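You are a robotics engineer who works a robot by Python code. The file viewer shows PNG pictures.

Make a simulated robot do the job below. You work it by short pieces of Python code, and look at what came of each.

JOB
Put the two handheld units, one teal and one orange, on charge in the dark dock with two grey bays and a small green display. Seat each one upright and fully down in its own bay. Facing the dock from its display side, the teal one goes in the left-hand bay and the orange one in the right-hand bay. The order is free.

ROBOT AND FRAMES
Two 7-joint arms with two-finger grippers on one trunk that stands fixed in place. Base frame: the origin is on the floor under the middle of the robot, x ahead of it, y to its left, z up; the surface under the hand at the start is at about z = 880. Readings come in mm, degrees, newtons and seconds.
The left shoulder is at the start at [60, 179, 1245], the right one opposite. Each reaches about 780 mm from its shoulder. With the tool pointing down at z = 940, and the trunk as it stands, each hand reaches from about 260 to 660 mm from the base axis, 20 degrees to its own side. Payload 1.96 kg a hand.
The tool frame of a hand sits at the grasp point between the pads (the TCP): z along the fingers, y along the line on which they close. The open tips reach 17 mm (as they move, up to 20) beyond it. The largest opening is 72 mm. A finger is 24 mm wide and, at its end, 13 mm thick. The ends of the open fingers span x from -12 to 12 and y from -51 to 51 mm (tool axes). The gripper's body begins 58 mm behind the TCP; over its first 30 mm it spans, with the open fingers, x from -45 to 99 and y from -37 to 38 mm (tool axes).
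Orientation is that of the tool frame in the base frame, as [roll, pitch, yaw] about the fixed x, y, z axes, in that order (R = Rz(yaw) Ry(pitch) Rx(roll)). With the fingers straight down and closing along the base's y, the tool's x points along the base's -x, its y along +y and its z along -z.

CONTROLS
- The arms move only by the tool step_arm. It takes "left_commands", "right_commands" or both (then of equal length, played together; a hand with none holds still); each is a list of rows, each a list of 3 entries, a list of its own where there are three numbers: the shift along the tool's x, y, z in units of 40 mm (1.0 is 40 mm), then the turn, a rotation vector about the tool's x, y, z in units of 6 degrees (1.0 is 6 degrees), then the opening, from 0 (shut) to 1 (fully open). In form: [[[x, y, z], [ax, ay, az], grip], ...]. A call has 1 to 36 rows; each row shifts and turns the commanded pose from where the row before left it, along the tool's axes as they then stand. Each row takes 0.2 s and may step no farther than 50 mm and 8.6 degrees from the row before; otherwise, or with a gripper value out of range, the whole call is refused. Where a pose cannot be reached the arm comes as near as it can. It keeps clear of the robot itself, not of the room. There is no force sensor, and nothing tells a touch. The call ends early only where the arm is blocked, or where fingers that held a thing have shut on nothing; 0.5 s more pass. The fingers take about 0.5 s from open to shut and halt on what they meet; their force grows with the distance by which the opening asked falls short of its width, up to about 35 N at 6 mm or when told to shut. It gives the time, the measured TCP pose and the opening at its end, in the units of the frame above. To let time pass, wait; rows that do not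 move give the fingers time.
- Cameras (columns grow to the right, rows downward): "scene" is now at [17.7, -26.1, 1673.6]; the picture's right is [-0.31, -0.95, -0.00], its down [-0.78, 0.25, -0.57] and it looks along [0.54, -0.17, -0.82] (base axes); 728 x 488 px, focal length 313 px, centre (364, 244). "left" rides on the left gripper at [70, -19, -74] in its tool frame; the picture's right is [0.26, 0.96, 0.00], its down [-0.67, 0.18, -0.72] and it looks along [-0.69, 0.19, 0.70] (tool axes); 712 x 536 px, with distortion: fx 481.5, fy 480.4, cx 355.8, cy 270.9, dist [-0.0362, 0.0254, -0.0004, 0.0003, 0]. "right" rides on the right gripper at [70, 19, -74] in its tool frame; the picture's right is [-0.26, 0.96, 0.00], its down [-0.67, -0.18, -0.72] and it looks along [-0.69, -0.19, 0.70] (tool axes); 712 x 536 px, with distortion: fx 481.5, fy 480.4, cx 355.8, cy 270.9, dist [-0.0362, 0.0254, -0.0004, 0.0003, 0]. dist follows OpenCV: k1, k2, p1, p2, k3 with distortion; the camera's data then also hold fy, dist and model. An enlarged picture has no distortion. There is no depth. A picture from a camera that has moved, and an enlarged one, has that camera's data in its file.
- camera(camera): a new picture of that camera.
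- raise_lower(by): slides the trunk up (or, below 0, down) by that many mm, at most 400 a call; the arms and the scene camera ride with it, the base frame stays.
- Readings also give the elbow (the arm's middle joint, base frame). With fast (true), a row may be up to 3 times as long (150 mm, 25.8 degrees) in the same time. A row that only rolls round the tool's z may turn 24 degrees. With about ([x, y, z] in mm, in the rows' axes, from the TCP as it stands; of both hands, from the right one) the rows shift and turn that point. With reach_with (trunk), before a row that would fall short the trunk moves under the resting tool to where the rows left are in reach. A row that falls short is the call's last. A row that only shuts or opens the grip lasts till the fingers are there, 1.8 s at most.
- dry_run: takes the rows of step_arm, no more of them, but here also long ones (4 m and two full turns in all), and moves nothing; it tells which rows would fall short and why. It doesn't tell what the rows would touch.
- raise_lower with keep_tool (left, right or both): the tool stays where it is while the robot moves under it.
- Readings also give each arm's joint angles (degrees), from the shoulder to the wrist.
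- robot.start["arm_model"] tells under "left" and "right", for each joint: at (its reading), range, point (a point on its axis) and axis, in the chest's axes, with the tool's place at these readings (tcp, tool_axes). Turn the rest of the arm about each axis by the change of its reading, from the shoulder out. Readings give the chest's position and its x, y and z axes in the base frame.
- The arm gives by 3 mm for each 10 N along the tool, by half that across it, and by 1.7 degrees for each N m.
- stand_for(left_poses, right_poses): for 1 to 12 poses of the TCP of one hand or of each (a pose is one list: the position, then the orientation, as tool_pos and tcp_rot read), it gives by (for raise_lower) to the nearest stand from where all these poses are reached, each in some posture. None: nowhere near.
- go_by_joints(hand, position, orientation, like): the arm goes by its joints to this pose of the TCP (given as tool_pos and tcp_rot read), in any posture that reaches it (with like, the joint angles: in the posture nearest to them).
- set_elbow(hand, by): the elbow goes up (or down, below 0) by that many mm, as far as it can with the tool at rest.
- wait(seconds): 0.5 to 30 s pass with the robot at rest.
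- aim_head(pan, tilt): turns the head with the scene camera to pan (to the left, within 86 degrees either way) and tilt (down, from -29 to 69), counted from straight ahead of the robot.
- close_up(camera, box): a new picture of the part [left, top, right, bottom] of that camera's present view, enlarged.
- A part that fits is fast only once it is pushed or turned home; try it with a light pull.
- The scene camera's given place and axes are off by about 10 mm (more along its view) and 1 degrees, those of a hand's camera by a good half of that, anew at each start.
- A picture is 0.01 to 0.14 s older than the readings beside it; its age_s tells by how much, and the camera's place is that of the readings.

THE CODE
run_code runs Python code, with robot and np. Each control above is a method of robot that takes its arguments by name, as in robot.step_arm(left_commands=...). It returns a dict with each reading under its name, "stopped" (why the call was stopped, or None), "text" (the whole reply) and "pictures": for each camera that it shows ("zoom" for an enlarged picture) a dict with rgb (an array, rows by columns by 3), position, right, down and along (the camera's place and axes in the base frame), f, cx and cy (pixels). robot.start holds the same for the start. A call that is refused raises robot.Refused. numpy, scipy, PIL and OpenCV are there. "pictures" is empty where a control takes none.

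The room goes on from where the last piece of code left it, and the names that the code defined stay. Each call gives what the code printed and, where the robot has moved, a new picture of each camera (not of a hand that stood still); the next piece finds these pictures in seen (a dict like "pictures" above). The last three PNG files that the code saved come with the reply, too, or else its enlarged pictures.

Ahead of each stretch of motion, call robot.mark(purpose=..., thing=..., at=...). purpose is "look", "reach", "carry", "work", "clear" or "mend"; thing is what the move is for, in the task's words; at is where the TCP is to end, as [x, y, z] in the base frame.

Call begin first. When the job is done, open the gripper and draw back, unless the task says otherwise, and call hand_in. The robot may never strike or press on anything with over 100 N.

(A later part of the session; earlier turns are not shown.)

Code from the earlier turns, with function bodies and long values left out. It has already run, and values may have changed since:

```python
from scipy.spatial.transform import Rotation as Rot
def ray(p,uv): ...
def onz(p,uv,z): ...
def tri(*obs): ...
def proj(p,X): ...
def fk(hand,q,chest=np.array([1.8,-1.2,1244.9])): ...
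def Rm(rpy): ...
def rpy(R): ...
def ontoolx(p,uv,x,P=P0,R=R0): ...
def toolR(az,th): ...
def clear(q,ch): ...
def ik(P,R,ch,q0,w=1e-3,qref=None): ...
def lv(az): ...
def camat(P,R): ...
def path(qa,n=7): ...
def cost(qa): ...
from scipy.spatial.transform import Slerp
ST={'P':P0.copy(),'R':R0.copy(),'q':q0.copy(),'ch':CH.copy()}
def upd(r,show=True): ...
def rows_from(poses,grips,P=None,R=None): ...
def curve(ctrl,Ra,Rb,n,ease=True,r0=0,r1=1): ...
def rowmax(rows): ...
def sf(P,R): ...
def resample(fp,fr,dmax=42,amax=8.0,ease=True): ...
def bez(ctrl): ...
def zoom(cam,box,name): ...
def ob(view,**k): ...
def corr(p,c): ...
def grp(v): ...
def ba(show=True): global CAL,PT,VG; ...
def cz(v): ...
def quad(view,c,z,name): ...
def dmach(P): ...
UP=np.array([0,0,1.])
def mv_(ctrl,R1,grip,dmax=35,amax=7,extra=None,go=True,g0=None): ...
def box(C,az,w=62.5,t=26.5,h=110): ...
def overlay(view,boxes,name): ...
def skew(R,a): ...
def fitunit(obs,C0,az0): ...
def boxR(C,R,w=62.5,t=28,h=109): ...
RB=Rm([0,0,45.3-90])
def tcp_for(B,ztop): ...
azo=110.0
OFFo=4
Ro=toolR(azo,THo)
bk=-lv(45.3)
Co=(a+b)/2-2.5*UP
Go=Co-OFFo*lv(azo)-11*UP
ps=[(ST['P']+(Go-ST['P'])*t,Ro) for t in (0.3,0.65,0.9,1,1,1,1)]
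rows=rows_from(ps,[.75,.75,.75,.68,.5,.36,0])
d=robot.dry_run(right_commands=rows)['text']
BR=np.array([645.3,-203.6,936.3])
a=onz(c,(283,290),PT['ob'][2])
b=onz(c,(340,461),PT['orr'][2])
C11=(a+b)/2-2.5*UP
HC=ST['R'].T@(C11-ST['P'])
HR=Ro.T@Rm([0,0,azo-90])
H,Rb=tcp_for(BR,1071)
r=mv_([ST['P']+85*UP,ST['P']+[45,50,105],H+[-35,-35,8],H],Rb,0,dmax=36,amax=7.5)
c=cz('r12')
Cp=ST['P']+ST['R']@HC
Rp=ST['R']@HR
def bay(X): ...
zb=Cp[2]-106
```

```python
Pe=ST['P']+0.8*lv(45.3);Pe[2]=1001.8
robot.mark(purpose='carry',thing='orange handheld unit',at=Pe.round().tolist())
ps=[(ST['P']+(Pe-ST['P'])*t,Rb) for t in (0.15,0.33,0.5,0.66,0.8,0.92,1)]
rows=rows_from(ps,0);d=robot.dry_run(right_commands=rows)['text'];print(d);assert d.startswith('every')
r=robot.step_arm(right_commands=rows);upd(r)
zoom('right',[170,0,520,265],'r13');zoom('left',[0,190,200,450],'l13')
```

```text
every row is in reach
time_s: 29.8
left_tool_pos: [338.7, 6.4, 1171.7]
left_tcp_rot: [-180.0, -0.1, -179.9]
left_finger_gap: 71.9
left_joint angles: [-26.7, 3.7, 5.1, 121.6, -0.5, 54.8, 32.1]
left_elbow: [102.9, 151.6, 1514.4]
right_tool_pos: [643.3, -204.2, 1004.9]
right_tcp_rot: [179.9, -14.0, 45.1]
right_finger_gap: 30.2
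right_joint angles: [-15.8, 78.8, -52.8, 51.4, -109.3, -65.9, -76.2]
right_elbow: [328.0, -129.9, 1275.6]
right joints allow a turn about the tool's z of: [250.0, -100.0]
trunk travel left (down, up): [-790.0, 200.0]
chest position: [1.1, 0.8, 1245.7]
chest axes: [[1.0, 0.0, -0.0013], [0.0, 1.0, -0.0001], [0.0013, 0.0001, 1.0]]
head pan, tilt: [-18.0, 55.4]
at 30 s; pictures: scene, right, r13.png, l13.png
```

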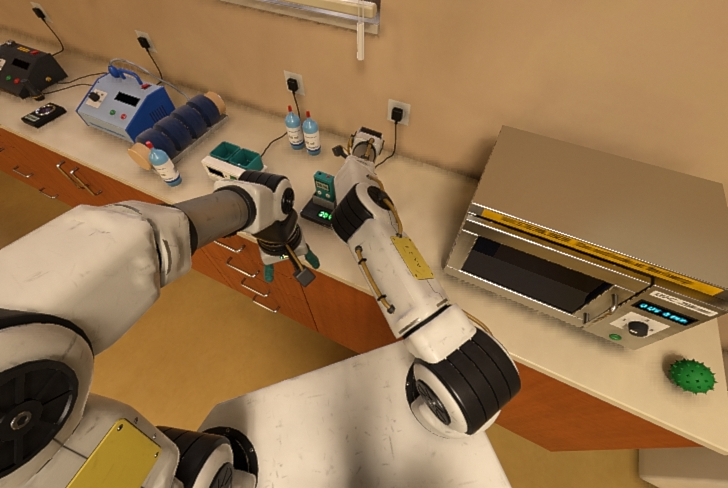

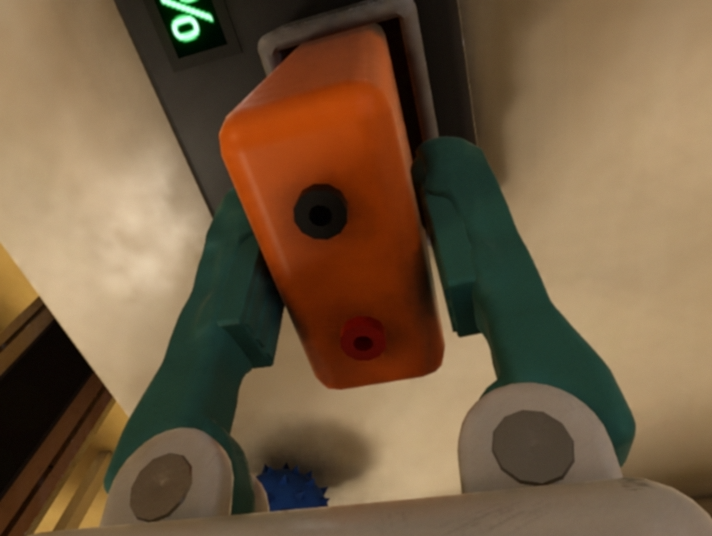

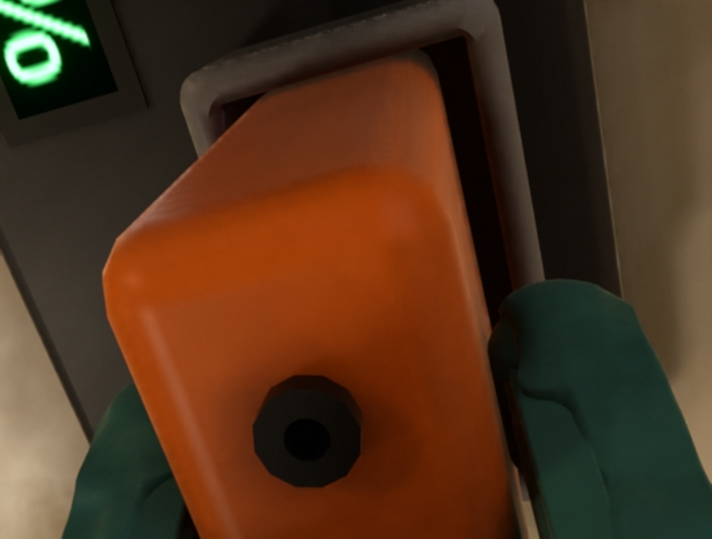

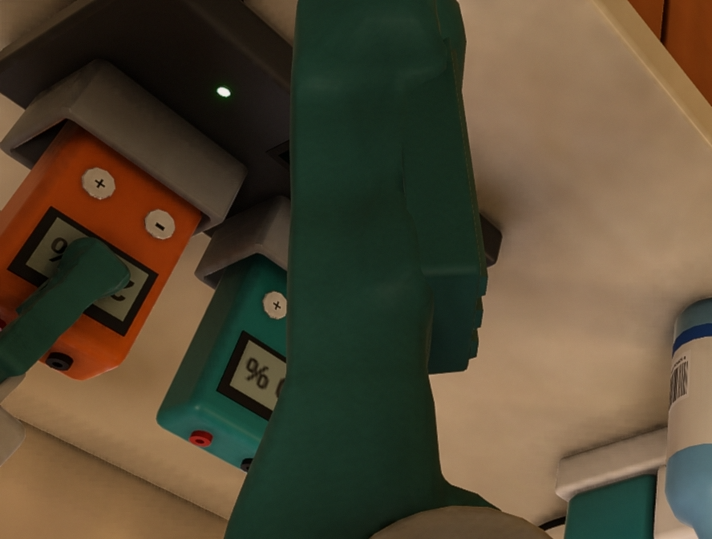

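```python
P=ST['P'].copy();R=ST['R'].copy();E=np.array([565,-305,1115.]);RE=toolR(58,18)
sl=Slerp([0,1],Rot.from_matrix([R,RE]))
ps=[(P+1.5*UP,R),(P+1.5*UP,R)]+resample(bez([P+1.5*UP,P+60*UP,P+100*UP+20*bk,E]),lambda t:sl(t*t).as_matrix(),32,6)
rows=rows_from(ps,[0]+[1]*(len(ps)-1));rows[1]=[[0,0,0],[0,0,0],1]
d=robot.dry_run(right_commands=rows)['text'];print(d,[p.round().tolist() for p,_ in ps]);assert d.startswith('every')
robot.mark(purpose='clear',thing='orange handheld unit',at=E.tolist())
r=robot.step_arm(right_commands=rows);upd(r)
zoom('scene',[295,160,385,245],'s14');zoom('left',[0,190,200,450],'l14');zoom('scene',[270,90,480,300],'s14_w')
```

```text
every row is in reach [[643.0, -204.0, 1006.0], [643.0, -204.0, 1006.0], [643.0, -205.0, 1024.0], [638.0, -210.0, 1054.0], [628.0, -223.0, 1080.0], [612.0, -243.0, 1097.0], [594.0, -267.0, 1107.0], [575.0, -291.0, 1113.0], [565.0, -305.0, 1115.0]]
time_s: 32.8
left_tool_pos: [341.3, 6.3, 1171.4]
left_tcp_rot: [179.9, -0.1, -179.9]
left_finger_gap: 71.9
left_joint angles: [-26.7, 3.7, 5.1, 121.5, -0.4, 54.9, 32.1]
left_elbow: [104.6, 155.0, 1511.3]
right_tool_pos: [565.8, -306.7, 1111.1]
right_tcp_rot: [-179.7, -18.3, 57.8]
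right_finger_gap: 71.8
right_joint angles: [-11.6, 58.6, -56.0, 74.1, -113.5, -76.8, -108.5]
right_elbow: [299.9, -156.6, 1369.9]
right joints allow a turn about the tool's z of: [280.0, -70.0]
trunk travel left (down, up): [-790.0, 200.0]
chest position: [2.1, -0.4, 1244.5]
chest axes: [[1.0, 0.0, -0.0019], [0.0, 1.0, 0.0006], [0.0019, -0.0006, 1.0]]
head pan, tilt: [-18.0, 55.4]
at 33 s; pictures: scene, right, s14.png, l14.png, s14_w.png
```

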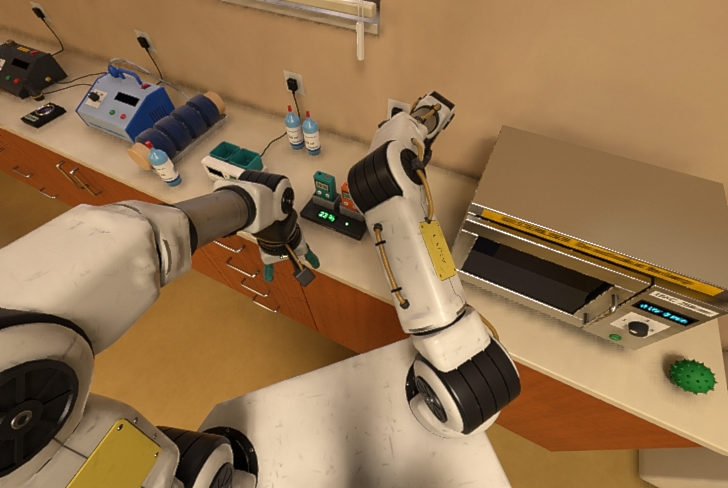

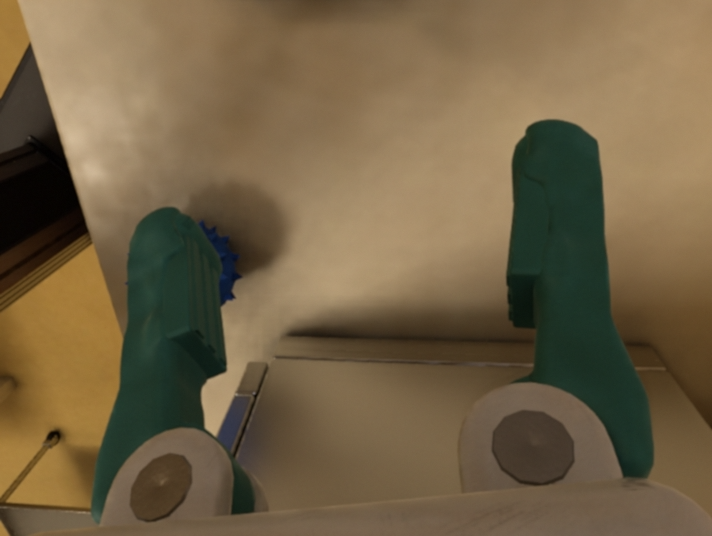

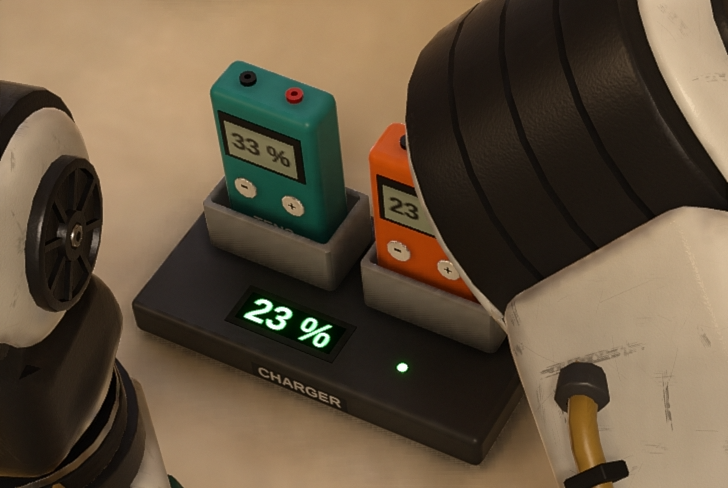

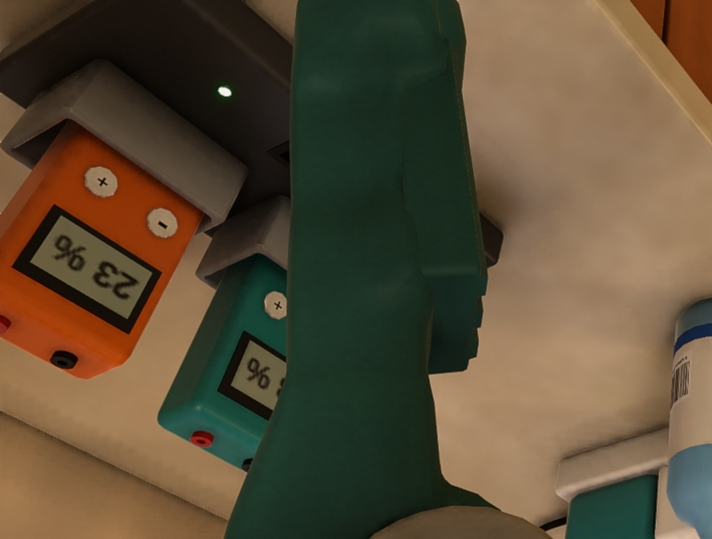

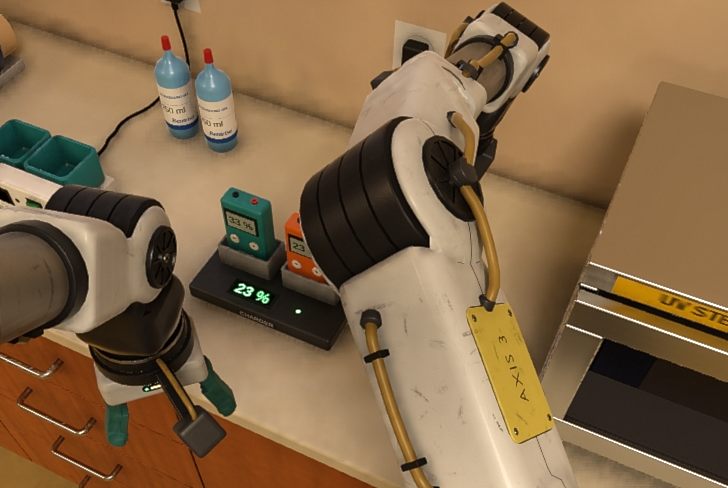

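Request:
hand_in()

```text
Handed in.
```

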